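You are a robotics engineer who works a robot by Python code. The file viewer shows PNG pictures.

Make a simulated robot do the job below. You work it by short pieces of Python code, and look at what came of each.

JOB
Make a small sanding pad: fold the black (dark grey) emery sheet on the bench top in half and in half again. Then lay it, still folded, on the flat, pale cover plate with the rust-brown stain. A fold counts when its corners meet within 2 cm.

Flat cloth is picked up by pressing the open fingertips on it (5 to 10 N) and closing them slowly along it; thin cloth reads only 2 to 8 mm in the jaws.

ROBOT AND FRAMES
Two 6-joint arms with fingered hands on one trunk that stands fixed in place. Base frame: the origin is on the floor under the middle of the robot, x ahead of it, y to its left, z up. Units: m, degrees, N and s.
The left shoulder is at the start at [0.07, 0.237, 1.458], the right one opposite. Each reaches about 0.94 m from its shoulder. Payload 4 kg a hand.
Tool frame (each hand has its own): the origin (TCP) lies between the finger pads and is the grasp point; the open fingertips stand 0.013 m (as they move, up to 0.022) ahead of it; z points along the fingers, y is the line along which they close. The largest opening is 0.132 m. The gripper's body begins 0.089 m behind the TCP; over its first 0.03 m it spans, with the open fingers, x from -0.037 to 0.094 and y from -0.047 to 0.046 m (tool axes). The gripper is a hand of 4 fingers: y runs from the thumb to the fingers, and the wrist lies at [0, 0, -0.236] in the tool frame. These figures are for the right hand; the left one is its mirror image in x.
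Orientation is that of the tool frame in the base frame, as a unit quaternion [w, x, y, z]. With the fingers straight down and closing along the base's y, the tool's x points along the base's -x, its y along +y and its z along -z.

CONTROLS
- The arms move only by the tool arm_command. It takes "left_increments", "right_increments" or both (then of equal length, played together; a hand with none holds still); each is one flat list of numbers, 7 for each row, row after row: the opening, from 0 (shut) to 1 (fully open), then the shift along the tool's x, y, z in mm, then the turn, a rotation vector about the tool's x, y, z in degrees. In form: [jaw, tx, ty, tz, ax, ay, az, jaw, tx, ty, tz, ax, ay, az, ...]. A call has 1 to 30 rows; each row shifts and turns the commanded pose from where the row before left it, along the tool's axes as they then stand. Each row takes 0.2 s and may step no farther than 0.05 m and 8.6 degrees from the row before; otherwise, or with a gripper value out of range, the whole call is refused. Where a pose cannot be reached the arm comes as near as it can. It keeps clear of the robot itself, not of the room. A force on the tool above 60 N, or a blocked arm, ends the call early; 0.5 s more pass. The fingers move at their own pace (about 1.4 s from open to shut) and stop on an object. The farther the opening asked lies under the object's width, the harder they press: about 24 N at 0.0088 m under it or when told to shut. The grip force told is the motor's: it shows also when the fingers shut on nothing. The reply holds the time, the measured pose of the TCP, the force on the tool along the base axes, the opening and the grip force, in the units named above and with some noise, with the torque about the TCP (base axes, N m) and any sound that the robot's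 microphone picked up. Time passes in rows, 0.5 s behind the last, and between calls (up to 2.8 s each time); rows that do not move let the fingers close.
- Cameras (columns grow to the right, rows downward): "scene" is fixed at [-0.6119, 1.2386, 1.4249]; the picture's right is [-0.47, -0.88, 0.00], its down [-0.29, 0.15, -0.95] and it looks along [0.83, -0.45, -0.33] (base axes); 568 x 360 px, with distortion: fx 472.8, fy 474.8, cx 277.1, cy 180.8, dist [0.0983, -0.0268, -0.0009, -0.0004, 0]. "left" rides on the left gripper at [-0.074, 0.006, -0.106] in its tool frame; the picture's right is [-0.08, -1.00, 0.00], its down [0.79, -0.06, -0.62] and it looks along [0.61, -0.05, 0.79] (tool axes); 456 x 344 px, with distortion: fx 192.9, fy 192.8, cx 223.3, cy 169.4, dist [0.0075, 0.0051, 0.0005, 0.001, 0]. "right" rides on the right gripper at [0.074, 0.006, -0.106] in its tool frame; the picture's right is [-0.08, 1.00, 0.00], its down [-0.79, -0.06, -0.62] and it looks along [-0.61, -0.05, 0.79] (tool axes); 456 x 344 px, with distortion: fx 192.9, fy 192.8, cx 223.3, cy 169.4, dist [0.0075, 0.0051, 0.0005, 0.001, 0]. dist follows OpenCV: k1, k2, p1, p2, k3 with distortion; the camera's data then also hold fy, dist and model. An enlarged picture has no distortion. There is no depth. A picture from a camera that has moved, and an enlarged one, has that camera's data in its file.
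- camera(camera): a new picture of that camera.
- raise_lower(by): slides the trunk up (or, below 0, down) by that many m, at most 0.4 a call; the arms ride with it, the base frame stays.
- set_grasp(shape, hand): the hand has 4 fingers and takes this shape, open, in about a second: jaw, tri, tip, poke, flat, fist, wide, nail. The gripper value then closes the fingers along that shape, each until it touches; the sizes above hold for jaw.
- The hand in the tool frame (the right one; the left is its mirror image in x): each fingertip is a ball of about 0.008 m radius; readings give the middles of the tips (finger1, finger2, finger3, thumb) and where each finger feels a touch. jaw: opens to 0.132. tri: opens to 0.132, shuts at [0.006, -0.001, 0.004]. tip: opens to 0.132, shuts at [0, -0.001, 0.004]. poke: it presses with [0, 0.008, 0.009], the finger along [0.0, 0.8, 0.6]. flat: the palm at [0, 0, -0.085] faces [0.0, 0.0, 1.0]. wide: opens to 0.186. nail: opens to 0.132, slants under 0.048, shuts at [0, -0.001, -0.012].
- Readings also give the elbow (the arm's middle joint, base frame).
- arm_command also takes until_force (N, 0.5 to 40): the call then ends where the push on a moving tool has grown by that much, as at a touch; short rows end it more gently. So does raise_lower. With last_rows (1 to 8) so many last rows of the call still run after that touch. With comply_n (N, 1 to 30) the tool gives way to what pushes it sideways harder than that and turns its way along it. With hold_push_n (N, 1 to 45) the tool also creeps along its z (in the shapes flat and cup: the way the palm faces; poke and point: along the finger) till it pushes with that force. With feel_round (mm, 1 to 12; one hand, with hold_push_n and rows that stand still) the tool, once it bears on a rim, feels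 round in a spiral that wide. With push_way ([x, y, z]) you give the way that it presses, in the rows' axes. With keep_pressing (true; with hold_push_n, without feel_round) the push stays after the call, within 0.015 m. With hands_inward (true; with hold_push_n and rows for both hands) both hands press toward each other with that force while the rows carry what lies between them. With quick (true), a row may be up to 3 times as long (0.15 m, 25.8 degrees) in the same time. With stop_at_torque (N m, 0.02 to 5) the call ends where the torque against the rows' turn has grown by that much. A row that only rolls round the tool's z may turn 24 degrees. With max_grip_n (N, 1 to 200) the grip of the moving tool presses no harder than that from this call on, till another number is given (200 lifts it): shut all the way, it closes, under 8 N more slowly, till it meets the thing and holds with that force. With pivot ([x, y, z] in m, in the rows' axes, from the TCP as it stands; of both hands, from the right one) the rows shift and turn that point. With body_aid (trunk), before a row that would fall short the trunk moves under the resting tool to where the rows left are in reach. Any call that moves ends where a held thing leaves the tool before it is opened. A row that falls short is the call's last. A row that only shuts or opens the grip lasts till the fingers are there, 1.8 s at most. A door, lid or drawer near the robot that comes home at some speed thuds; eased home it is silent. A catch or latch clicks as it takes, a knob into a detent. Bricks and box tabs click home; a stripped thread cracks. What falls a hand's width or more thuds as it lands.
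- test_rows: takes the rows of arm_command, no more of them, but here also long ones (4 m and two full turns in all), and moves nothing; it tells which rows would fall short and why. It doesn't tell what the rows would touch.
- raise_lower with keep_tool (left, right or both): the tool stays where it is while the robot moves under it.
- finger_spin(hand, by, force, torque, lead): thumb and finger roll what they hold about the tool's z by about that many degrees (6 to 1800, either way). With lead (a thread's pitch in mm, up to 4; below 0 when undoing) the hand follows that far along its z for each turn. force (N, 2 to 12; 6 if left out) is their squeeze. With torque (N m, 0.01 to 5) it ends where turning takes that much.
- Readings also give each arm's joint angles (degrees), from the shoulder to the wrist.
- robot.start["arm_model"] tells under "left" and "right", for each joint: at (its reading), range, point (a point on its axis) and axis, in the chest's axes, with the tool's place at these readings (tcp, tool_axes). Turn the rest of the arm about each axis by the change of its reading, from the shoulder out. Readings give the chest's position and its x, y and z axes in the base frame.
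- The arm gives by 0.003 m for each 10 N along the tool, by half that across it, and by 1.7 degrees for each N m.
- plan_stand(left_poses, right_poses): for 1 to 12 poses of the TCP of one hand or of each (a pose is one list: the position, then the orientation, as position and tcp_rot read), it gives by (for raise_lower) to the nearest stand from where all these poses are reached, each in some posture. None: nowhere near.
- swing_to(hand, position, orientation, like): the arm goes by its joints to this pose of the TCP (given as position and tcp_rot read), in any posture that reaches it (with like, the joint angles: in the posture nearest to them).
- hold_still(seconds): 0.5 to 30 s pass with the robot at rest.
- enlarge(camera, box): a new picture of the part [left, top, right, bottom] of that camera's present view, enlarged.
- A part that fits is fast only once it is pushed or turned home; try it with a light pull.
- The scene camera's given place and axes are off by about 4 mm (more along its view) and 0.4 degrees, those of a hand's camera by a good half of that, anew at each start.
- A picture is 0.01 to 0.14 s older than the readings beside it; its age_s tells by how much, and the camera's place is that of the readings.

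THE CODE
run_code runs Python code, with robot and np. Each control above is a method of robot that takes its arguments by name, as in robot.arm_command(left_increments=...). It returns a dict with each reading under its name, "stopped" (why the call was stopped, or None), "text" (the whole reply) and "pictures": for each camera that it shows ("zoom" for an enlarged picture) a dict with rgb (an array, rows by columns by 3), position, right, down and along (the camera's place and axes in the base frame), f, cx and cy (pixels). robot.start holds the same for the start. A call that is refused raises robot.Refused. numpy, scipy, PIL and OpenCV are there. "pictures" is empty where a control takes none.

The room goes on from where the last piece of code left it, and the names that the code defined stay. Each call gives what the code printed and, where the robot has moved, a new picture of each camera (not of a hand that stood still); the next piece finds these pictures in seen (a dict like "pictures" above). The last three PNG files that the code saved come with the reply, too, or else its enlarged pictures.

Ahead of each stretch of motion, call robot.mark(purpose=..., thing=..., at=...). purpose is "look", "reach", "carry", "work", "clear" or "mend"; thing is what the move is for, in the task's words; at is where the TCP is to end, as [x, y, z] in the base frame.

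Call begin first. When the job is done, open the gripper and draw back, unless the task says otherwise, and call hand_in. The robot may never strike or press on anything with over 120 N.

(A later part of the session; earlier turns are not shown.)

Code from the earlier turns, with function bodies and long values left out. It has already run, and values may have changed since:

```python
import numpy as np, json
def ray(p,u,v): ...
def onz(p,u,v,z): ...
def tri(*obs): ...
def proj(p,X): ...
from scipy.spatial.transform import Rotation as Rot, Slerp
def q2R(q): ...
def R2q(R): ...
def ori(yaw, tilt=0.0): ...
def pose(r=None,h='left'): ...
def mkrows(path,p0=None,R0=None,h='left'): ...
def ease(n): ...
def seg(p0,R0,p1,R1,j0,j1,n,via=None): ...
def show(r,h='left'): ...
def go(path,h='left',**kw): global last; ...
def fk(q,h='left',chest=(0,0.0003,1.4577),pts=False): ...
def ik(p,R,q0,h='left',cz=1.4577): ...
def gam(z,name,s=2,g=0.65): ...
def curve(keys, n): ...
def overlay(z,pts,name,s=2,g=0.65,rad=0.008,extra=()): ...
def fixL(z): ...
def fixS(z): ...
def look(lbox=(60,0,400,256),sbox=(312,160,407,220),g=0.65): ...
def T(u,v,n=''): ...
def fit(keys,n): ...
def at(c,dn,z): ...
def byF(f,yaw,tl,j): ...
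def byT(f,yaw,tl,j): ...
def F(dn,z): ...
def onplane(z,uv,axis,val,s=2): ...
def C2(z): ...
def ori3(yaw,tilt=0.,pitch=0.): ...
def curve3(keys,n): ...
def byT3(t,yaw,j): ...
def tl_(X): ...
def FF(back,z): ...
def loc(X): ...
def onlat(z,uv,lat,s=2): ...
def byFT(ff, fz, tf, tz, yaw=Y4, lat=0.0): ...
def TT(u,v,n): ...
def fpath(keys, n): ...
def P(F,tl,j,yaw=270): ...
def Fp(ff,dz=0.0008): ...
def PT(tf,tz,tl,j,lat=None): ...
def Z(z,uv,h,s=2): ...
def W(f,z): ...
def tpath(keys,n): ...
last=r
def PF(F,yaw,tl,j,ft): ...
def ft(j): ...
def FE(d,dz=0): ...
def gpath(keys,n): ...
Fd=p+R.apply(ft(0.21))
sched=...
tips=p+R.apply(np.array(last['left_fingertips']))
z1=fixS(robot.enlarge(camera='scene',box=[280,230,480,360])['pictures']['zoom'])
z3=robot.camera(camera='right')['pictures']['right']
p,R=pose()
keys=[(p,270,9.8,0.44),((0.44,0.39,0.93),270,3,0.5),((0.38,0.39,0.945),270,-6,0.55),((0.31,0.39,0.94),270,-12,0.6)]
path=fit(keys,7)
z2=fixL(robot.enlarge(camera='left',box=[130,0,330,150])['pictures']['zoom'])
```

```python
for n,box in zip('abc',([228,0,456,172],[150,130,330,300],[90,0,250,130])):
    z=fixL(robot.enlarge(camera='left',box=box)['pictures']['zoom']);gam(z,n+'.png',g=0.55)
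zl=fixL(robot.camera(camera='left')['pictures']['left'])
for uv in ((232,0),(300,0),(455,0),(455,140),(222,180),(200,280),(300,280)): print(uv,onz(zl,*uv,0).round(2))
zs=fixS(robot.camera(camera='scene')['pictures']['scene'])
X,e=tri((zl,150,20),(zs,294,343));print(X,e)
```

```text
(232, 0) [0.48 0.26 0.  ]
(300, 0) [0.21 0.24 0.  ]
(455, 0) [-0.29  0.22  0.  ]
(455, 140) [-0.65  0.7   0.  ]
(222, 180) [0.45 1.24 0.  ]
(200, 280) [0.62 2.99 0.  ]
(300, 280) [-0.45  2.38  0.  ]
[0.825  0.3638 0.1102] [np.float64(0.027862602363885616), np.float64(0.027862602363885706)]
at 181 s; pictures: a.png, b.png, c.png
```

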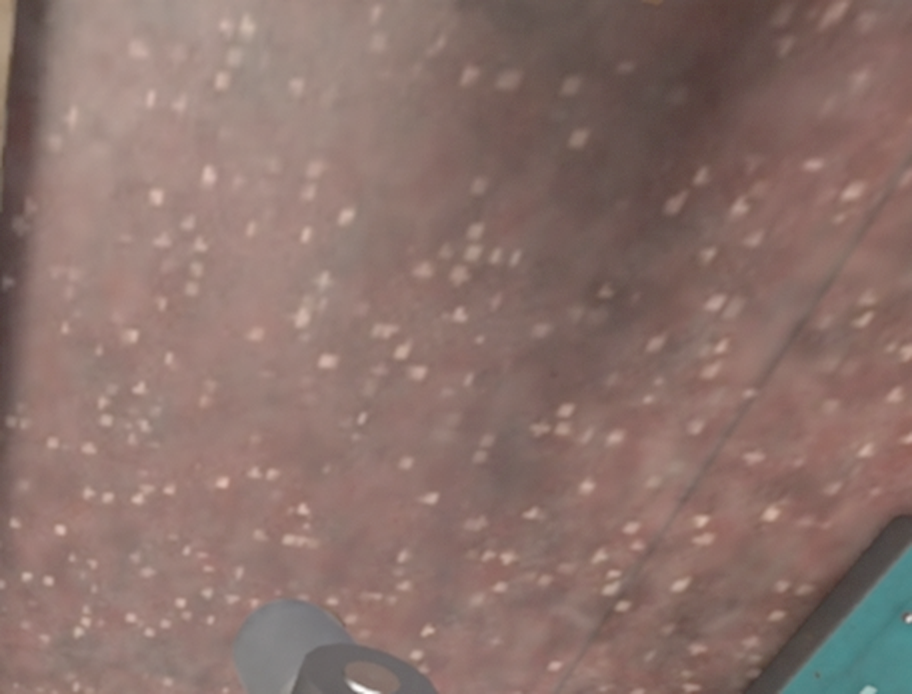

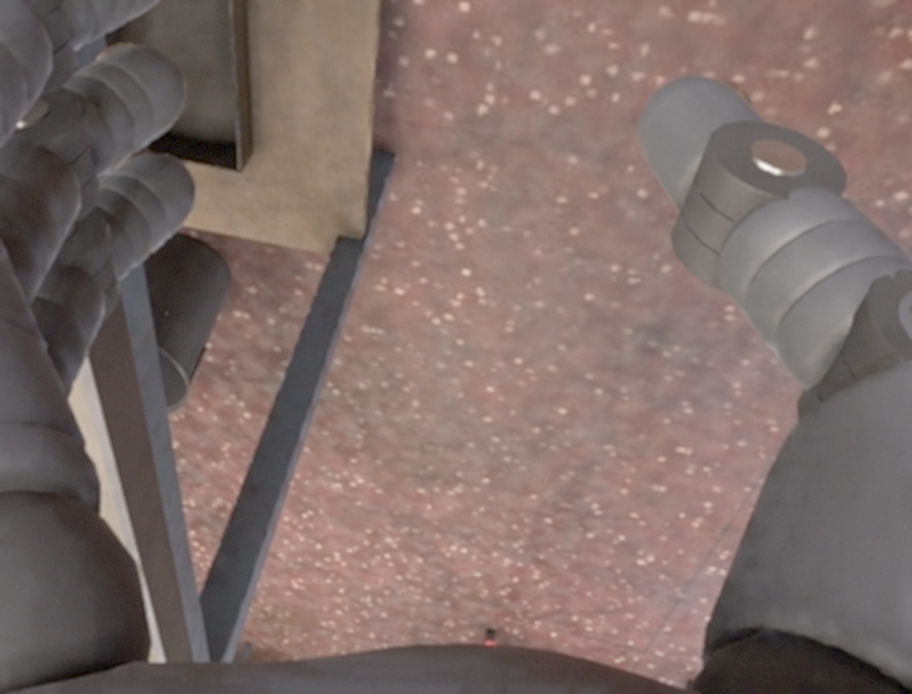

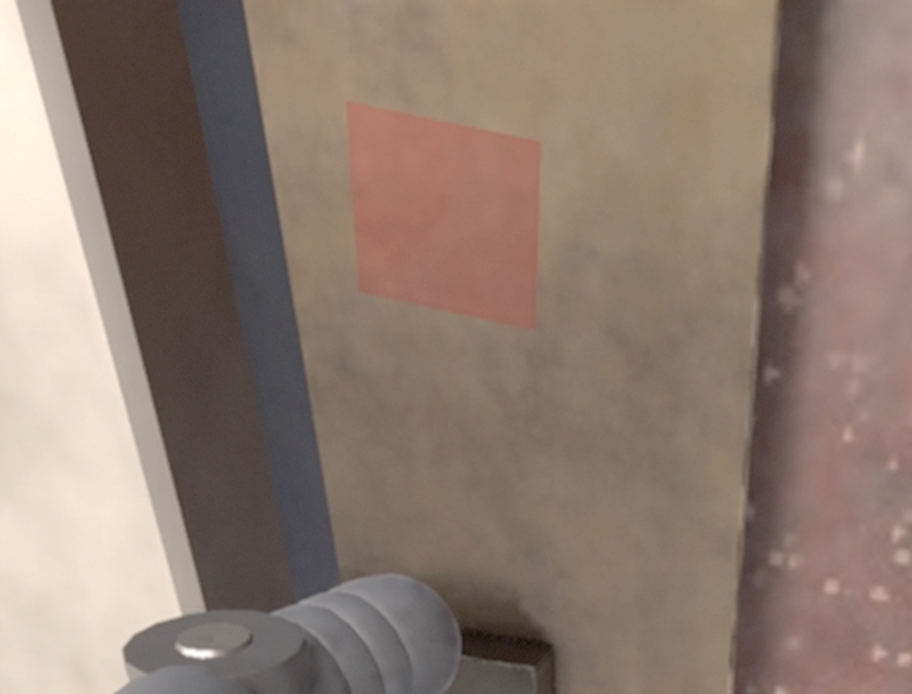

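```python
z=fixS(robot.enlarge(camera='scene',box=[220,130,480,260])['pictures']['zoom']);gam(z,'a.png',g=0.7)
z=fixS(robot.enlarge(camera='scene',box=[380,230,568,360])['pictures']['zoom']);gam(z,'b.png',g=0.55)
z=robot.enlarge(camera='right',box=[100,0,340,150])['pictures']['zoom'];gam(z,'c.png',g=0.7)
X,e=tri((zl,150,19),(zs,318,335));print(X,e)
for uv in ((232,0),(222,180)): print('shelf edge',onz(zl,*uv,X[2]).round(3))
for uv in ((440,359),(567,359),(500,300)): print('scene floor',uv,onz(zs,*uv,0).round(2))
zr=robot.camera(camera='right')['pictures']['right']
for uv in ((0,0),(130,0),(262,0)): print('right floor',uv,onz(zr,*uv,0).round(2))
```

```text
[0.7347 0.338  0.2219] [np.float64(0.004286845400870983), np.float64(0.004286845400870733)]
shelf edge [0.443 0.27  0.222]
shelf edge [0.419 1.04  0.222]
scene floor (440, 359) [ 0.6  -0.22  0.  ]
scene floor (567, 359) [ 0.36 -0.71  0.  ]
scene floor (500, 300) [ 0.79 -0.84  0.  ]
right floor (0, 0) [ 0.49 -1.27  0.  ]
right floor (130, 0) [ 0.53 -0.67  0.  ]
right floor (262, 0) [ 0.58 -0.04  0.  ]
at 181 s; pictures: a.png, b.png, c.png
```

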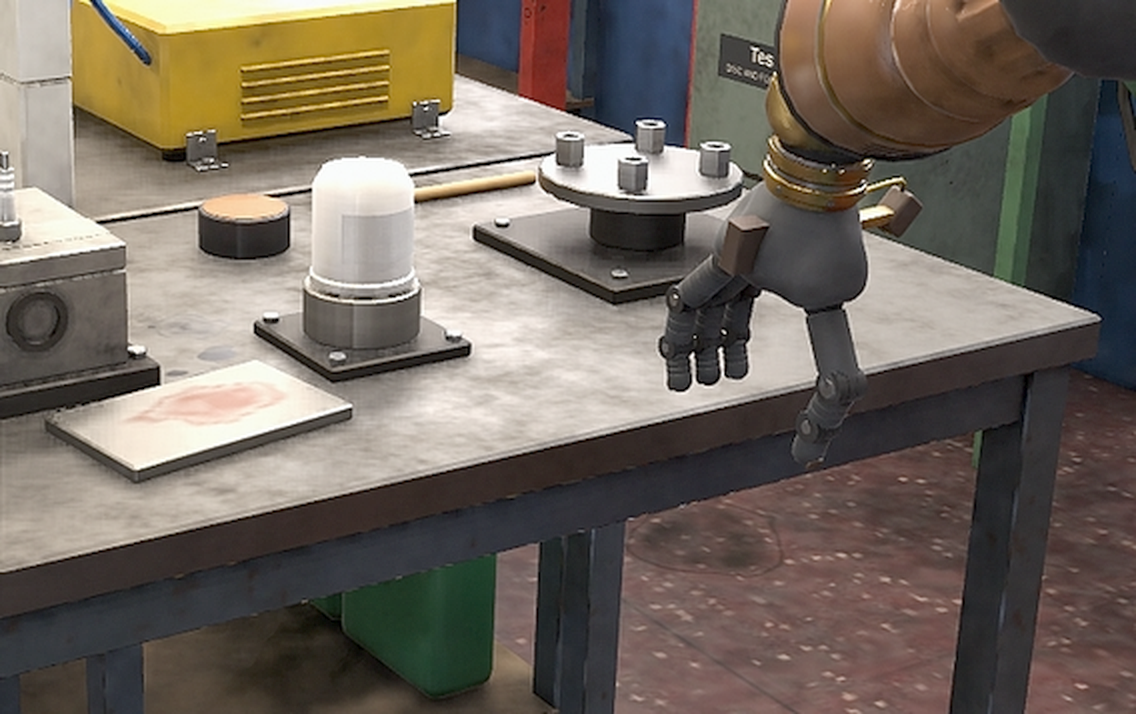

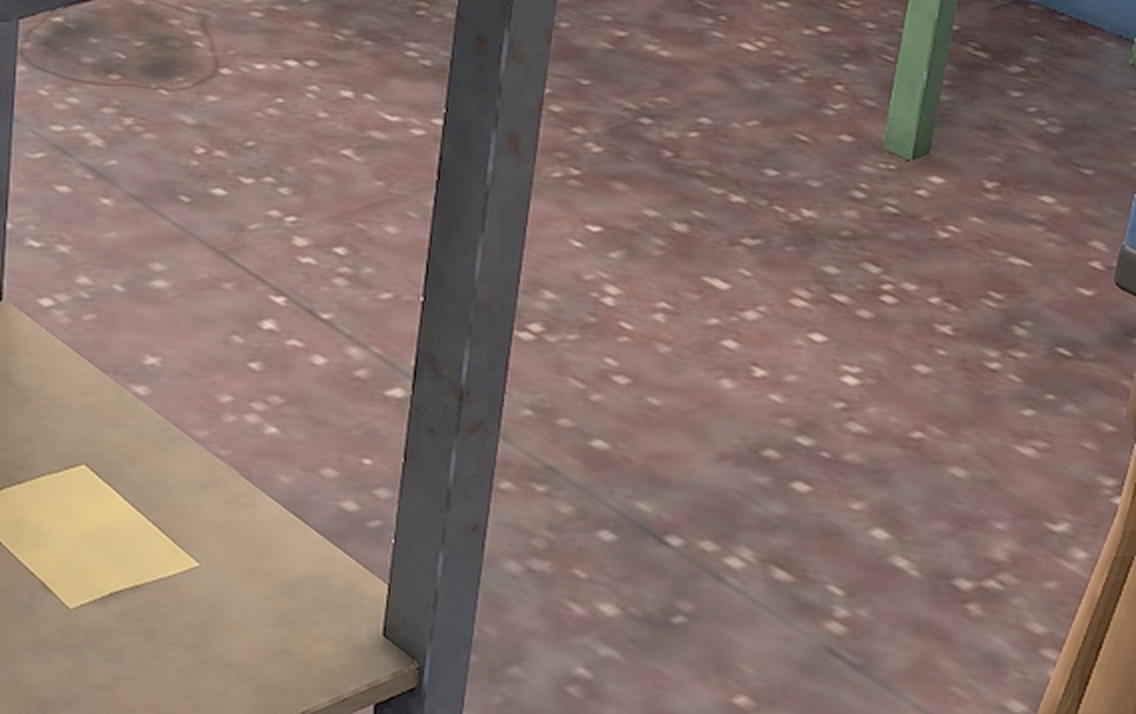

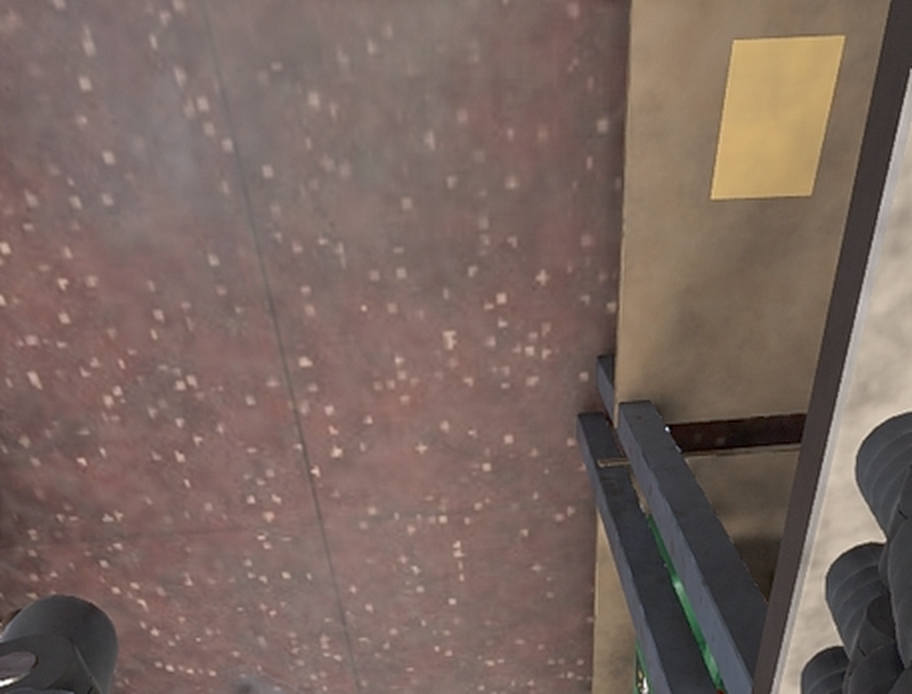

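```python
p,R=pose()
path=fit([(p,270,-11.7,0.6),((0.29,0.39,0.94),225,-3,0.6),((0.28,0.39,0.94),180,0,0.6)],11)
print(robot.test_rows(left_increments=mkrows(path))['text'])
robot.mark(purpose='mend',thing='emery sheet (fallen to the floor)',at=[0.28,0.39,0.94])
r=go(path)
zl=fixL(robot.camera(camera='left')['pictures']['left']);gam(zl,'a.png',g=0.6)
z=fixL(robot.enlarge(camera='left',box=[110,0,350,130])['pictures']['zoom']);gam(z,'b.png',g=0.55)
```

```text
every row is in reach
left fingertips at the last pose, as now bent (base frame): [[0.257, 0.344, 0.936], [0.28, 0.344, 0.936], [0.303, 0.344, 0.936], [0.28, 0.44, 0.937]]
t 183.8 stopped None pos [0.2792 0.3906 0.9419] F [0.0, 0.4, 0.5] T [-0.02, 0.02, -0.01] open 0.0782 grip 0.1
 z axis [ 0.  0. -1.] y axis [-0.004 -1.     0.   ] joints [-34.2, 53.5, 0.0, 124.5, 42.5, -79.3, -62.6]
 tips tool [[-0.0235, 0.0472, 0.0051], [-0.0004, 0.0469, 0.0047], [0.0232, 0.0472, 0.0061], [0.0002, -0.0489, 0.0033]]
 tips base [[0.2555, 0.3435, 0.9368], [0.2786, 0.3437, 0.9372], [0.3022, 0.3433, 0.9358], [0.2796, 0.4395, 0.9386]]
at 184 s; pictures: scene, left, a.png, b.png
```

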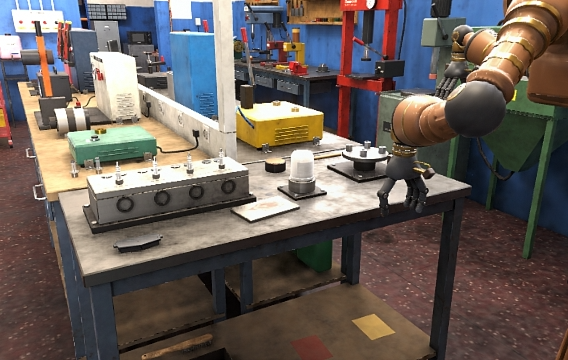

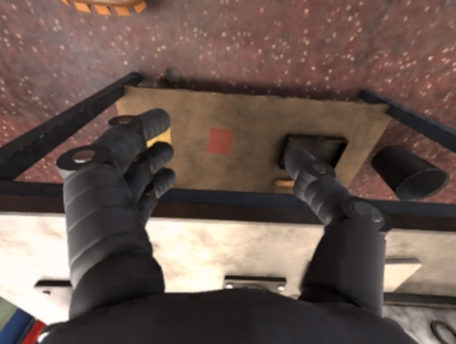

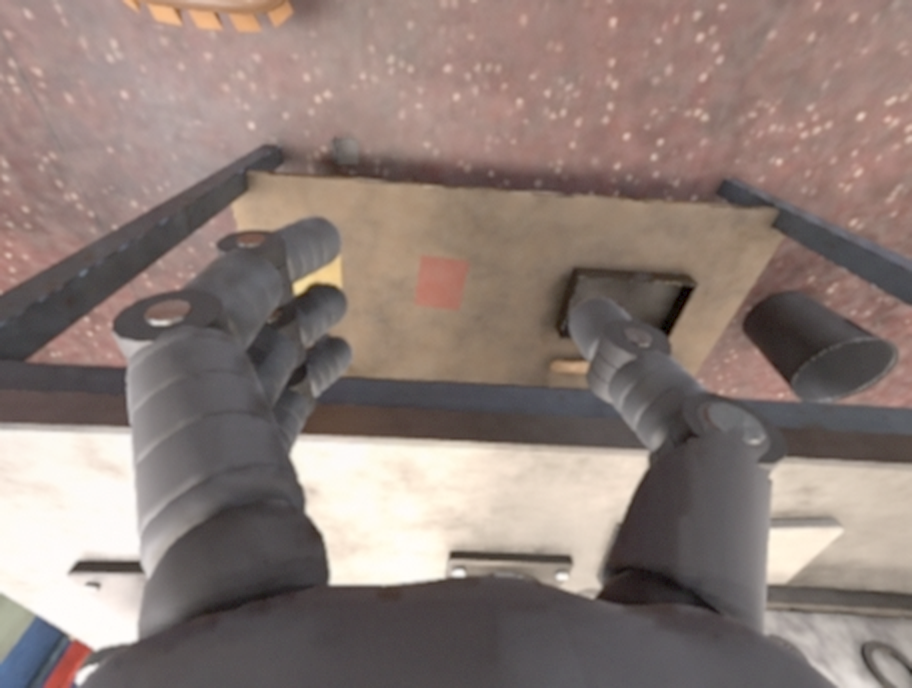

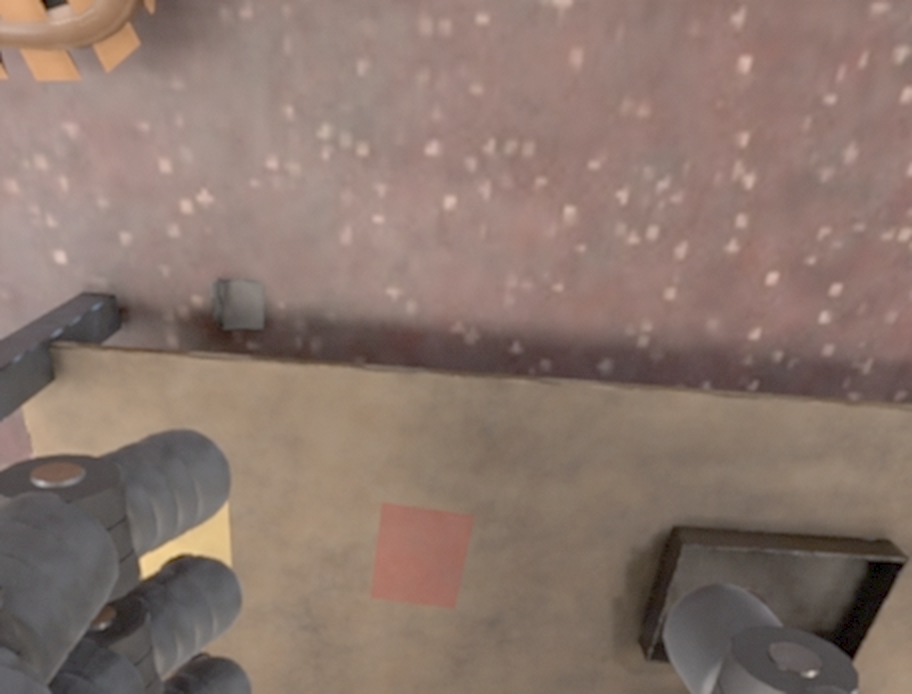

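```python
def G(zz,uv,h,s=2): return onz(zz,(uv[0]+.5)/s-.5,(uv[1]+.5)/s-.5,h).round(3)
print('pad',G(z,(240,305),0.01),[G(z,q,0.01) for q in ((214,280),(263,281),(264,329),(222,330))])
print('leg',G(z,(113,294),0),G(z,(122,320),0),G(z,(83,293),0))
print('shelf',G(z,(55,345),0.222),G(z,(450,373),0.222),G(z,(900,405),0.222))
print('robot foot',[G(z,q,h) for q in ((78,79),(140,42),(0,80)) for h in (0,0.1,0.3)])
z4=fixL(robot.enlarge(camera='left',box=[150,58,198,94])['pictures']['zoom']);gam(z4,'a.png',g=0.55)
```

```text
pad [0.446 0.149 0.01 ] [array([0.419, 0.119, 0.01 ]), array([0.415, 0.181, 0.01 ]), array([0.473, 0.178, 0.01 ]), array([0.478, 0.123, 0.01 ])]
leg [ 0.447 -0.016  0.   ] [ 0.478 -0.01   0.   ] [ 0.449 -0.054  0.   ]
shelf [ 0.451 -0.003  0.222] [0.448 0.419 0.222] [0.445 0.922 0.222]
robot foot [array([ 0.228, -0.013,  0.   ]), array([0.226, 0.025, 0.1  ]), array([0.221, 0.1  , 0.3  ]), array([0.191, 0.061, 0.   ]), array([0.192, 0.092, 0.1  ]), array([0.195, 0.153, 0.3  ]), array([ 0.235, -0.1  ,  0.   ]), array([ 0.232, -0.054,  0.1  ]), array([0.227, 0.038, 0.3  ])]
at 184 s; pictures: a.png
```

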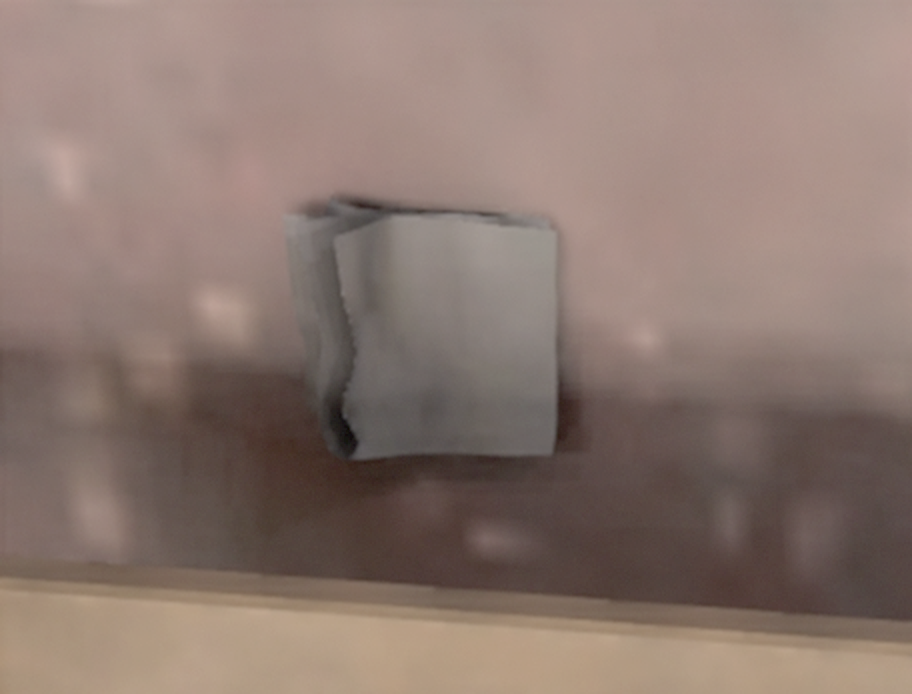

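```python
def oriz(zdir,ydir):
    zdir=np.array(zdir,float);zdir/=np.linalg.norm(zdir);y=np.array(ydir,float);y-=zdir*(y@zdir);y/=np.linalg.norm(y)
    return Rot.from_matrix(np.c_[np.cross(y,zdir),y,zdir])
for name,Rg in dict(y180=oriz([0.5,0,-0.87],[0,-1,0]),y270=oriz([0.45,0,-0.89],[1,0,0]),y0=oriz([0.5,0,-0.87],[0,1,0])).items():
    for cz in (0.6977,0.6577):
        print(name,cz,ik(np.array([0.446,0.15,0.018]),Rg,[-20,0,0,90,0,-40,{'y180':-90,'y270':0,'y0':90}[name]],cz=cz))
robot.mark(purpose='mend',thing='emery sheet (on the floor)',at=[0.28,0.39,0.18])
for k in range(2):
    r=robot.raise_lower(by=-0.38);last=r;show(r);print(r['chest position'],r['right_position'],r['right_contact_force'])
    if r['stopped']: break
zl=fixL(robot.camera(camera='left')['pictures']['left']);gam(zl,'a.png',g=0.55)
```

```text
y180 0.6977 (array([-14.831 , -12.4286,   0.    ,  87.8318, -12.899 , -43.1878,
       -89.3345]), np.float64(5.282011461070258e-13))
y180 0.6577 (array([-16.9766, -14.2676,   0.    ,  96.376 , -12.8207, -49.3574,
       -92.0806]), np.float64(4.910508931855604e-13))
y270 0.6977 (array([-13.4803, -12.4234,   0.    ,  87.7822, -12.8341, -47.5544,
         0.6312]), np.float64(5.324034062546987e-12))
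y270 0.6577 (array([-15.4814, -14.2329,   0.    ,  96.2167, -13.0195, -53.76  ,
        -1.9045]), np.float64(6.029862654025902e-13))
y0 0.6977 (array([-14.8397, -12.4488,   0.    ,  87.8252, -12.9217, -43.1728,
        90.6688]), np.float64(5.1134692762889695e-12))
y0 0.6577 (array([-16.9871, -14.291 ,   0.    ,  96.3704, -12.8423, -49.3408,
        87.9174]), np.float64(6.239186653547312e-13))
t 189.0 stopped None pos [0.2811 0.3911 0.5618] F [0.2, -0.1, -0.8] T [-0.01, 0.01, -0.03] open 0.0782 grip 0.0
 z axis [ 0.     0.002 -1.   ] y axis [-0.002 -1.    -0.002] joints [-34.1, 53.7, 0.0, 124.5, 42.6, -79.4, -62.4]
 tips tool [[-0.0235, 0.0472, 0.0051], [-0.0004, 0.0469, 0.0047], [0.0232, 0.0472, 0.0061], [0.0002, -0.0489, 0.0033]]
 tips base [[0.2575, 0.344, 0.5566], [0.2806, 0.3442, 0.557], [0.3042, 0.3439, 0.5556], [0.2814, 0.44, 0.5586]]
[0.0004, -0.001, 1.0786] [0.6983, -0.2371, 0.7319] [0.2, -0.1, -0.1]
t 194.3 stopped None pos [0.2801 0.3896 0.1817] F [-0.5, -0.1, 0.1] T [-0.04, -0.03, -0.04] open 0.0782 grip 0.0
 z axis [ 0.  0. -1.] y axis [-0.002 -1.     0.   ] joints [-34.0, 53.0, 0.0, 124.3, 42.3, -79.5, -62.9]
 tips tool [[-0.0235, 0.0472, 0.0051], [-0.0004, 0.0469, 0.0047], [0.0232, 0.0472, 0.0061], [0.0002, -0.0489, 0.0033]]
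 tips base [[0.2565, 0.3424, 0.1766], [0.2796, 0.3427, 0.177], [0.3032, 0.3424, 0.1756], [0.2804, 0.4385, 0.1784]]
[0.0004, -0.0002, 0.6996] [0.6983, -0.2371, 0.3508] [-0.4, 0.0, -0.9]
at 194 s; pictures: scene, right, left, a.png
```

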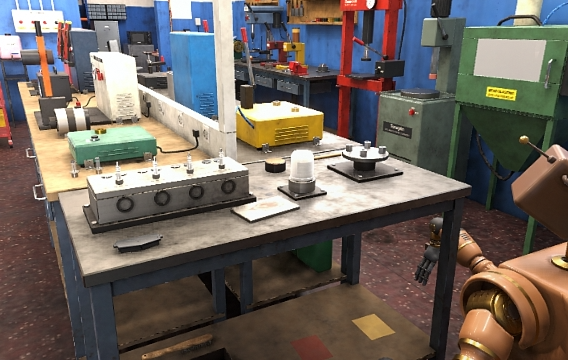

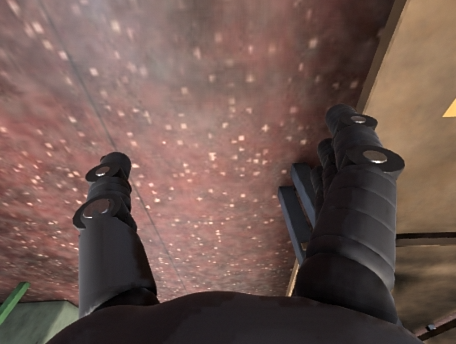

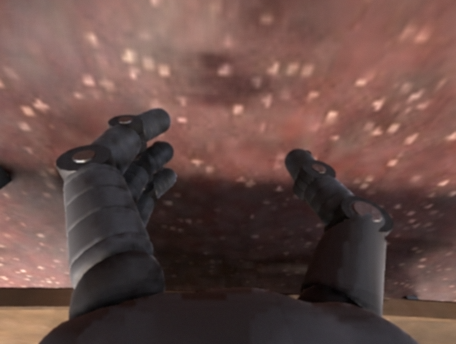

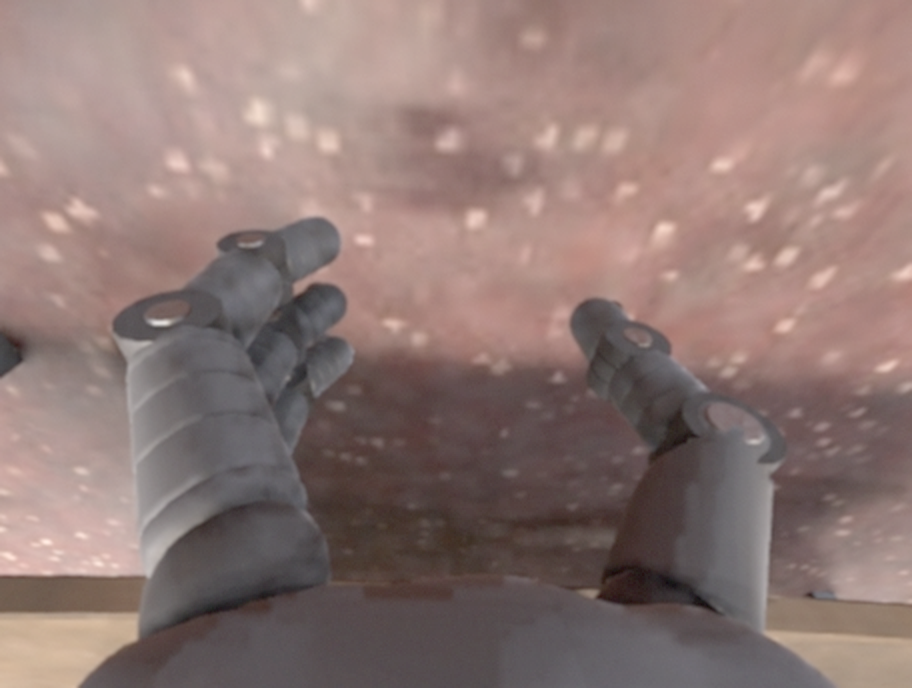

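```python
p,R=pose()
path=fit([(p,180,0,0.6),((0.325,0.28,0.15),184,0,0.6),((0.36,0.185,0.11),190,0,0.6)],9)
t=robot.test_rows(left_increments=mkrows(path))['text'];print(t)
if t.startswith('every'):
    robot.mark(purpose='mend',thing='emery sheet (on the floor)',at=[0.36,0.185,0.11])
    r=go(path)
    zl=fixL(robot.camera(camera='left')['pictures']['left']);c=proj(zl,[0.446,0.149,0.01]);print(c)
    v1=fixL(robot.enlarge(camera='left',box=[int(c[0]-45),int(c[1]-35),int(c[0]+45),int(c[1]+35)])['pictures']['zoom']);gam(v1,'a.png',g=0.55)
```

```text
left hand would fall short: row 9 (row 9: the arm would meet the robot's body; short by 0.007 m and 0.0 degrees; the last pose is in reach with the trunk moved by 0.05 m; with body_aid the robot looks for a place from which the rows are in reach)
left fingertips at the last pose, as now bent (base frame): [[0.345, 0.136, 0.105], [0.368, 0.14, 0.105], [0.391, 0.144, 0.105], [0.351, 0.235, 0.106]]
at 194 s; pictures: scene
```

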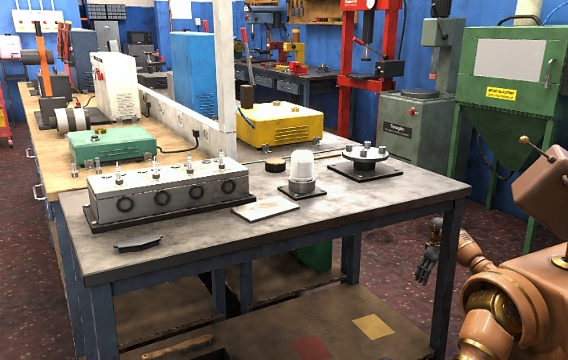

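```python
p,R=pose()
path=fit([(p,180,0,0.6),((0.325,0.28,0.15),184,-4,0.6),((0.36,0.185,0.11),190,-10,0.6)],9)
t=robot.test_rows(left_increments=mkrows(path))['text'];print(t)
if t.startswith('every'):
    robot.mark(purpose='mend',thing='emery sheet (on the floor)',at=[0.36,0.185,0.11])
    r=go(path)
    zl=fixL(robot.camera(camera='left')['pictures']['left']);c=proj(zl,[0.446,0.149,0.01]);print(c)
    v1=fixL(robot.enlarge(camera='left',box=[int(c[0]-45),int(c[1]-35),int(c[0]+45),int(c[1]+35)])['pictures']['zoom']);gam(v1,'a.png',g=0.55)
```

```text
every row is in reach
left fingertips at the last pose, as now bent (base frame): [[0.346, 0.136, 0.113], [0.368, 0.14, 0.113], [0.391, 0.144, 0.113], [0.352, 0.233, 0.097]]
t 196.4 stopped None pos [0.3607 0.1861 0.1097] F [0.3, -0.3, 0.5] T [0.04, 0.01, 0.01] open 0.0783 grip 0.0
 z axis [ 0.026  -0.1658 -0.9858] y axis [ 0.1658 -0.9718  0.1678] joints [-14.4, -2.4, 0.0, 109.4, 7.2, -93.5, -80.4]
 tips tool [[-0.0235, 0.0472, 0.0051], [-0.0004, 0.0469, 0.0047], [0.0232, 0.0472, 0.0061], [0.0002, -0.0489, 0.0033]]
 tips base [[0.3455, 0.1354, 0.1126], [0.3682, 0.1397, 0.1129], [0.3916, 0.1431, 0.1116], [0.3529, 0.2331, 0.0982]]
[197.1776 160.9038]
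at 196 s; pictures: scene, left, a.png
```

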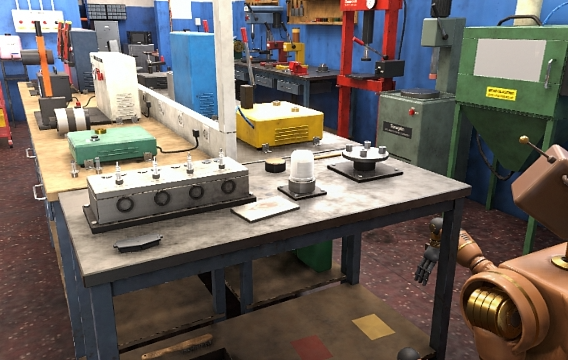

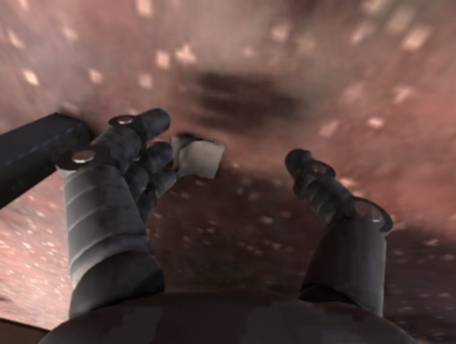

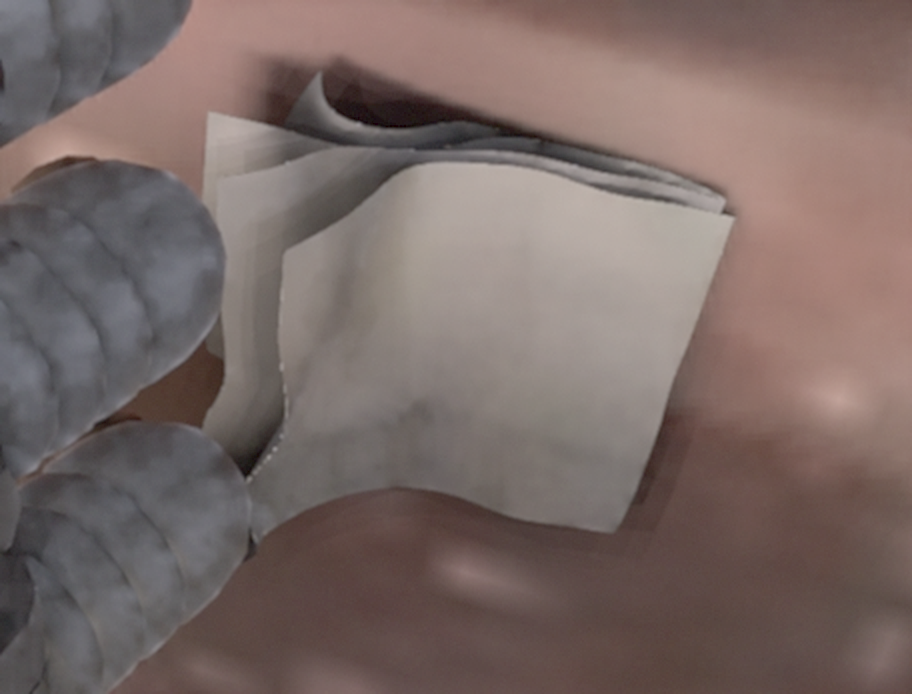

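```python
def T2(za,u,zb,v,n=''):
    X,e=tri((za,(u[0]+.5)/2-.5,(u[1]+.5)/2-.5),(zb,(v[0]+.5)/2-.5,(v[1]+.5)/2-.5));print(n,X.round(4),'err',np.round(e[0],4));return X
c1=T2(v1,(284,252),z4,(335,236),'top corner')
c2=T2(v1,(218,180),z4,(303,222),'2nd')
c3=T2(v1,(209,113),z4,(286,214),'3rd')
c4=T2(v1,(321,72),z4,(334,196),'bottom')
T2(v1,(735,215),z4,(556,230),'crease open')
T2(v1,(616,532),z4,(555,454),'crease spine')
T2(v1,(256,540),z4,(355,458),'spine end')
print('floor pts',G(v1,(321,72),0.001),G(v1,(735,215),0.003),G(v1,(616,532),0.003))
print('leg',onz(zl,90,128,0),onz(zl,57,114,0),onz(zl,96,145,0))
```

```text
top corner [0.4182 0.1314 0.0362] err 0.0005
2nd [0.4173 0.1209 0.0278] err 0.0013
3rd [0.4191 0.1133 0.0119] err 0.0008
bottom [ 0.4169  0.1226 -0.002 ] err 0.0006
crease open [ 0.4213  0.1791 -0.0055] err 0.0002
crease spine [0.4741 0.1764 0.0029] err 0.0003
spine end [0.4723 0.1298 0.0283] err 0.0
floor pts [0.415 0.123 0.001] [0.416 0.179 0.003] [0.474 0.176 0.003]
leg [ 0.454  -0.0075  0.    ] [ 0.4476 -0.0519  0.    ] [ 0.4811 -0.0037  0.    ]
at 196 s; pictures: none, as the robot has not moved
```

```python
def handpts(j):
    pts=[]
    g=j*0.066
    for x in (-0.04,0.04):
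        for (y,z) in ((g+0.017,0.005),(g+0.032,-0.015),(0.075,-0.045),(0.06,-0.085),(0.05,-0.138),(-0.05,-0.138),(-0.07,-0.04)): pts.append((x,y,z))
    for z in (-0.17,-0.2,-0.236,-0.27):
        rr=0.04 if z>-0.19 else 0.055
        for t in np.arange(0,360,30): pts.append((rr*np.cos(np.radians(t)),rr*np.sin(np.radians(t)),z))
    pts+=[(-0.1,y,z) for y in (-0.015,0.025) for z in (-0.09,-0.13)]
    return np.array(pts)
def shelfclear(path):
    out=[]
    for p_,R_,j in path:
        P_=p_+R_.apply(handpts(j))
        dx=np.maximum(0.445-P_[:,0],0);dz=np.maximum(np.maximum(0.195-P_[:,2],P_[:,2]-0.225),0)
        out.append(np.hypot(dx,dz).min())
    return np.round(out,3)
p,R=pose();Tn=p+R.apply([0,-0.6*0.066-0.0095,0.0035])
keys=[(Tn,189.7,-9.7,0.6),(np.array([0.40,0.19,0.06]),220,-24,0.5),(np.array([0.452,0.164,0.032]),246,-36,0.38)]
path=tpath(keys,11)
m=np.array(mkrows(path)).reshape(-1,7);print(np.linalg.norm(m[:,4:],axis=1).max(),shelfclear(path))
ext=path+[(path[-1][0]-[0,0,0.024],path[-1][1],0.38)]
t=robot.test_rows(left_increments=mkrows(ext))['text'];print(t)
if t.startswith('every') and shelfclear(path).min()>0.015:
    robot.mark(purpose='mend',thing='emery sheet (slide it out from under the shelf)',at=[float(x) for x in path[-1][0]])
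    r=go(path)
    zl=fixL(robot.camera(camera='left')['pictures']['left']);c=proj(zl,[0.446,0.149,0.01]);print(c)
    v2=fixL(robot.enlarge(camera='left',box=[int(c[0]-70),int(c[1]-55),int(c[0]+70),int(c[1]+55)])['pictures']['zoom']);gam(v2,'a.png',g=0.55)
```

```text
7.050697819015573 [0.029 0.018 0.007 0.004 0.007 0.001 0.    0.    0.    0.    0.   ]
left hand would fall short: row 10, 11, 12 (row 10: the arm would meet the robot's body; short by 0.009 m and 4.0 degrees; the last pose is in reach with the trunk moved by 0.05 m; with body_aid the robot looks for a place from which the rows are in reach)
left fingertips at the last pose, as now bent (base frame): [[0.504, 0.117, 0.055], [0.513, 0.138, 0.055], [0.522, 0.159, 0.055], [0.441, 0.169, -0.001]]
at 196 s; pictures: scene
```

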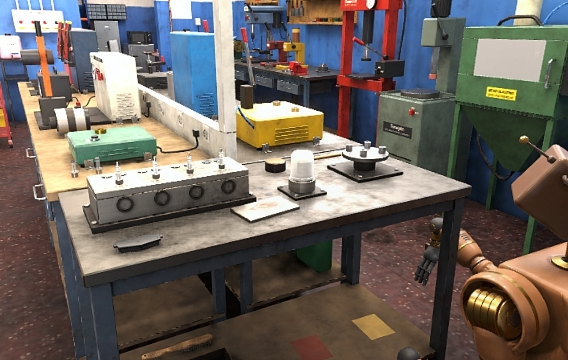

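```python
for yaw,tl,j in ((225,-45,0.42),(232,-46,0.42),(220,-42,0.42),(235,-50,0.45)):
    keys=[(Tn,189.7,-9.7,0.6),(np.array([0.375,0.20,0.06]),(189.7+yaw)/2+5,tl*0.7,0.5),(np.array([0.41,0.18,0.04]),yaw-3,tl+2,j),(np.array([0.446,0.165,0.032]),yaw,tl,j)]
    path=tpath(keys,11)
    m=np.array(mkrows(path)).reshape(-1,7);print(yaw,tl,np.linalg.norm(m[:,4:],axis=1).max().round(1),shelfclear(path))
    ext=path+[(path[-1][0]-[0,0,0.024],path[-1][1],j)]
    print(robot.test_rows(left_increments=mkrows(ext))['text'].split('\n')[0])
```

```text
225 -45 7.1 [0.032 0.027 0.021 0.017 0.015 0.017 0.02  0.025 0.016 0.006 0.001]
left hand would fall short: row 11, 12 (row 11: the arm would meet the robot's body; short by 0.005 m and 0.0 degrees; the last pose is in reach with the trunk moved by 0.05 m; with body_aid the robot looks for a place from which the rows are in reach)
232 -46 7.9 [0.032 0.026 0.02  0.017 0.015 0.018 0.021 0.024 0.025 0.016 0.007]
left hand would fall short: row 9, 10, 11, 12 (row 9: the arm would meet the robot's body; short by 0.009 m and 1.0 degrees; the last pose is in reach with the trunk moved by 0.05 m; with body_aid the robot looks for a place from which the rows are in reach)
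220 -42 6.4 [0.032 0.027 0.021 0.016 0.015 0.016 0.021 0.015 0.006 0.    0.   ]
left hand would fall short: row 12 (row 12: the arm would meet the robot's body; short by 0.024 m and 0.0 degrees; the last pose is in reach with the trunk moved by 0.05 m; with body_aid the robot looks for a place from which the rows are in reach)
235 -50 8.5 [0.032 0.026 0.022 0.019 0.018 0.021 0.023 0.024 0.026 0.027 0.018]
left hand would fall short: row 7, 8, 11, 12 (row 7: the arm would meet the robot's body; short by 0.009 m and 5.0 degrees; the last pose is in reach with the trunk moved by 0.05 m; with body_aid the robot looks for a place from which the rows are in reach)
at 196 s; pictures: scene
```

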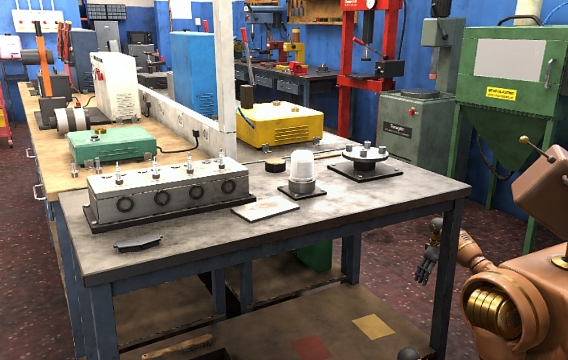

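```python
robot.mark(purpose='mend',thing='emery sheet (slide it out from under the shelf)',at=[0.467,0.15,0.065])
r=robot.raise_lower(by=0.07,keep_tool='left');last=r;show(r);print(r['chest position'])
p,R=pose();Tn=p+R.apply([0,-0.6*0.066-0.0095,0.0035])
yaw,tl,j=235,-50,0.45
keys=[(Tn,189.7,-9.7,0.6),(np.array([0.375,0.20,0.06]),(189.7+yaw)/2+5,tl*0.7,0.5),(np.array([0.41,0.18,0.04]),yaw-3,tl+2,j),(np.array([0.446,0.165,0.032]),yaw,tl,j)]
path=tpath(keys,12)
m=np.array(mkrows(path)).reshape(-1,7);print(np.linalg.norm(m[:,4:],axis=1).max().round(1),shelfclear(path))
ext=path+[(path[-1][0]-[0,0,0.024],path[-1][1],j)]
t=robot.test_rows(left_increments=mkrows(ext))['text'];print(t)
if t.startswith('every') and shelfclear(path).min()>0.012:
    r=go(path)
    zl=fixL(robot.camera(camera='left')['pictures']['left']);c=proj(zl,[0.446,0.149,0.01]);print(c)
    v2=fixL(robot.enlarge(camera='left',box=[int(c[0]-70),int(c[1]-55),int(c[0]+70),int(c[1]+55)])['pictures']['zoom']);gam(v2,'a.png',g=0.55)
```

```text
t 198.0 stopped None pos [0.3608 0.1875 0.1092] F [0.0, 0.5, -0.2] T [0.02, 0.01, 0.02] open 0.0783 grip 0.0
 z axis [ 0.0265 -0.1657 -0.9858] y axis [ 0.1717 -0.9708  0.1677] joints [-13.5, -1.8, 0.0, 97.4, 8.0, -82.4, -81.2]
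 tips tool [[-0.0235, 0.0472, 0.0051], [-0.0004, 0.0469, 0.0047], [0.0232, 0.0472, 0.0061], [0.0002, -0.0489, 0.0033]]
 tips base [[0.3459, 0.1368, 0.1122], [0.3686, 0.1411, 0.1124], [0.3919, 0.1447, 0.111], [0.3527, 0.2345, 0.0977]]
[0.0005, -0.0005, 0.7658]
7.8 [0.033 0.027 0.023 0.02  0.018 0.019 0.022 0.024 0.024 0.027 0.026 0.018]
every row is in reach
left fingertips at the last pose, as now bent (base frame): [[0.479, 0.112, 0.075], [0.492, 0.131, 0.075], [0.505, 0.15, 0.075], [0.441, 0.167, 0.001]]
t 200.7 stopped None pos [0.4643 0.15   0.0645] F [-0.4, 0.3, 0.3] T [-0.02, 0.03, 0.01] open 0.0597 grip 0.1
 z axis [ 0.6295 -0.4403 -0.6402] y axis [ 0.5243 -0.3674  0.7682] joints [-11.2, 2.1, 0.0, 72.3, 62.3, -31.2, -80.7]
 tips tool [[-0.023, 0.0381, 0.0053], [0.0003, 0.0381, 0.0049], [0.0222, 0.0387, 0.0049], [0.0001, -0.0388, 0.0043]]
 tips base [[0.4744, 0.1148, 0.0904], [0.4875, 0.1341, 0.0906], [0.5004, 0.1518, 0.0911], [0.4467, 0.1624, 0.0319]]
[297.8835 134.957 ]
at 201 s; pictures: scene, right, left, a.png
```

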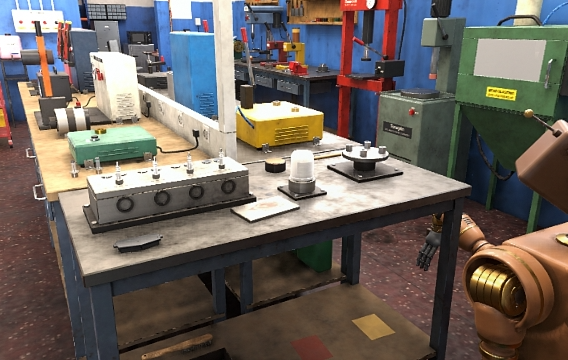

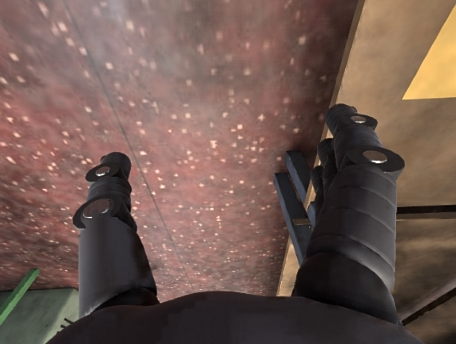

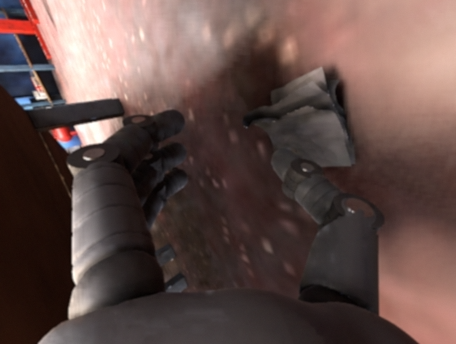

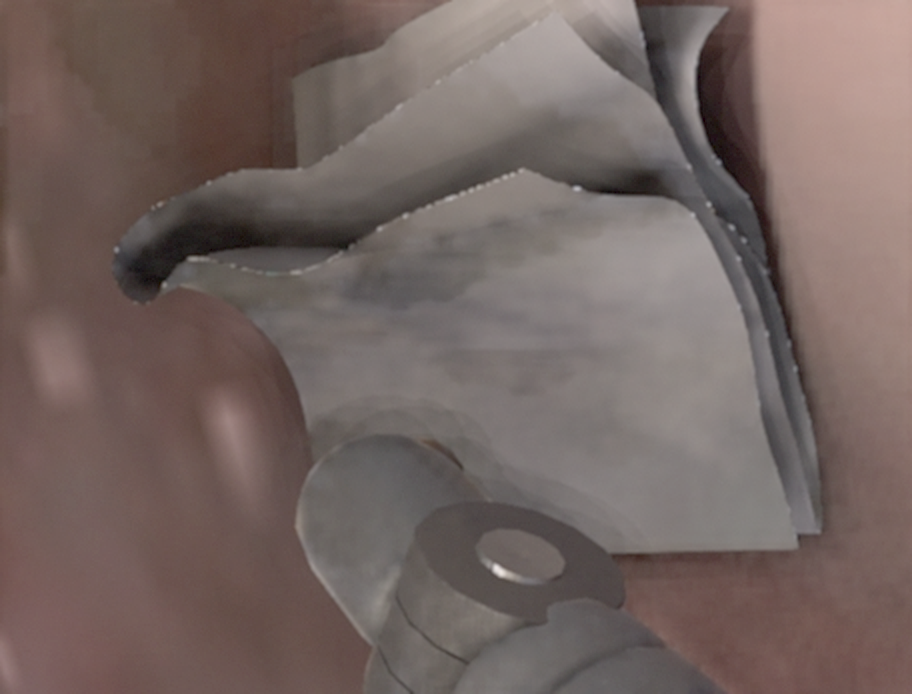

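```python
v3=fixL(robot.enlarge(camera='left',box=[225,55,385,175])['pictures']['zoom']);gam(v3,'a.png',g=0.55)
T2(v1,(284,252),v2,(524,168),'top corner')
T2(v1,(218,180),v2,(553,15),'2nd')
T2(v1,(321,72),v2,(728,9),'bottom')
T2(v1,(735,215),v2,(797,548),'crease open')
T2(v1,(256,540),v2,(143,302),'spine end top')
T2(v1,(408,168),v2,(690,207),'top bend')
T2(v1,(208,348),v2,(293,77),'spine end bottom?')
```

```text
top corner [0.4191 0.1308 0.0355] err 0.0002
2nd [0.4194 0.1188 0.025 ] err 0.0002
bottom [ 0.4166  0.1222 -0.0014] err 0.0
crease open [ 0.4207  0.1794 -0.0039] err 0.0004
spine end top [0.4645 0.1321 0.0378] err 0.0012
top bend [0.4163 0.139  0.0148] err 0.0001
spine end bottom? [ 0.4728  0.1091 -0.0076] err 0.0004
at 201 s; pictures: a.png
```

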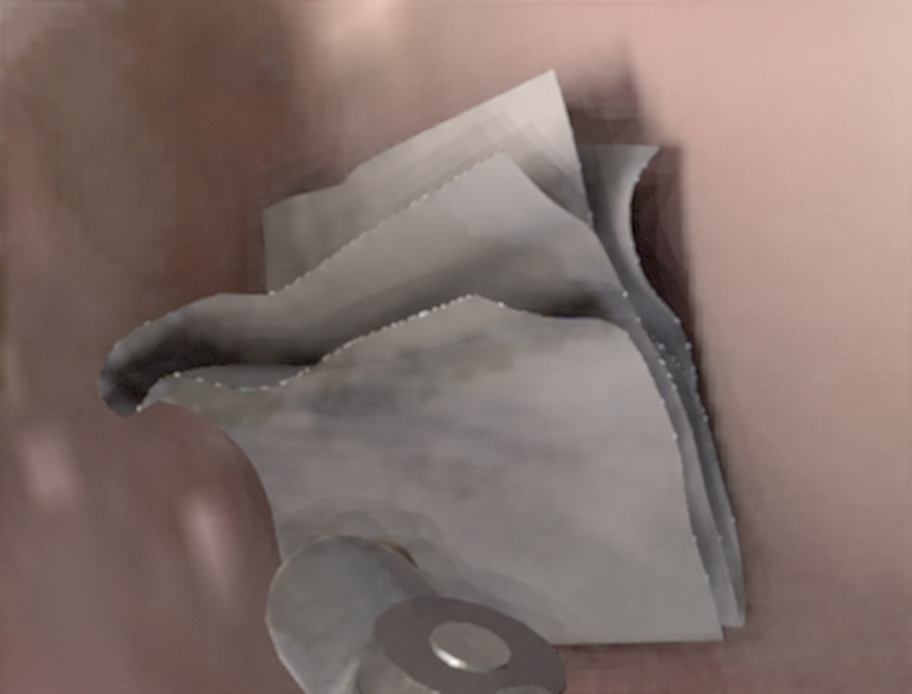

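```python
p,R=pose()
path=[(p+np.array([0.001*s,0.003*s,-0.036*s]),R,0.45) for s in np.arange(1,9)/8]
robot.mark(purpose='mend',thing='emery sheet (slide it out from under the shelf)',at=[0.352,0.33,0.035])
r=go(path,until_force=2.5)
p,R=pose();Tn=p+R.apply([0,-0.45*0.066-0.0095,0.0035]);print(Tn)
Te=np.array([0.335,0.345,Tn[2]])
pathD=tpath([(Tn,235,-50,0.45),((Tn+Te)/2+[-0.01,0,0],235,-42,0.45),(Te,235,-28,0.45)],11)
print(shelfclear(pathD));print(robot.test_rows(left_increments=mkrows(pathD))['text'])
print(robot.plan_stand(left_poses=[[0.335,0.30,0.035]+list(R2q(ori(350,-18)))])['text'])
v=fixL(robot.enlarge(camera='left',box=[205,55,365,185])['pictures']['zoom']);gam(v,'a.png',g=0.55)
```

```text
t 202.5 stopped stopped in row 7 (left hand): the force on the tool changed by as much as was asked; the commanded pose now lies on the row's line, as far along as the tool got pos [0.4654 0.1525 0.0433] F [-0.5, 0.0, 0.1] T [0.0, 0.03, 0.02] open 0.0593 grip 0.2
 z axis [ 0.6286 -0.4391 -0.642 ] y axis [ 0.525  -0.3694  0.7667] joints [-8.7, 2.2, 0.0, 65.8, 68.5, -29.7, -87.9]
 tips tool [[-0.023, 0.0381, 0.0053], [0.0003, 0.0381, 0.0049], [0.0222, 0.0387, 0.0049], [0.0001, -0.0388, 0.0043]]
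 tips base [[0.4755, 0.1173, 0.0691], [0.4887, 0.1365, 0.0694], [0.5015, 0.1542, 0.0699], [0.4478, 0.165, 0.0108]]
[0.447  0.1654 0.011 ]
[0.034 0.04  0.047 0.053 0.057 0.061 0.065 0.069 0.073 0.075 0.077]
every row is in reach
left fingertips at the last pose, as now bent (base frame): [[0.378, 0.287, 0.045], [0.391, 0.306, 0.045], [0.404, 0.324, 0.045], [0.335, 0.345, 0.01]]
by: 0.0
at 203 s; pictures: scene, left, a.png
```

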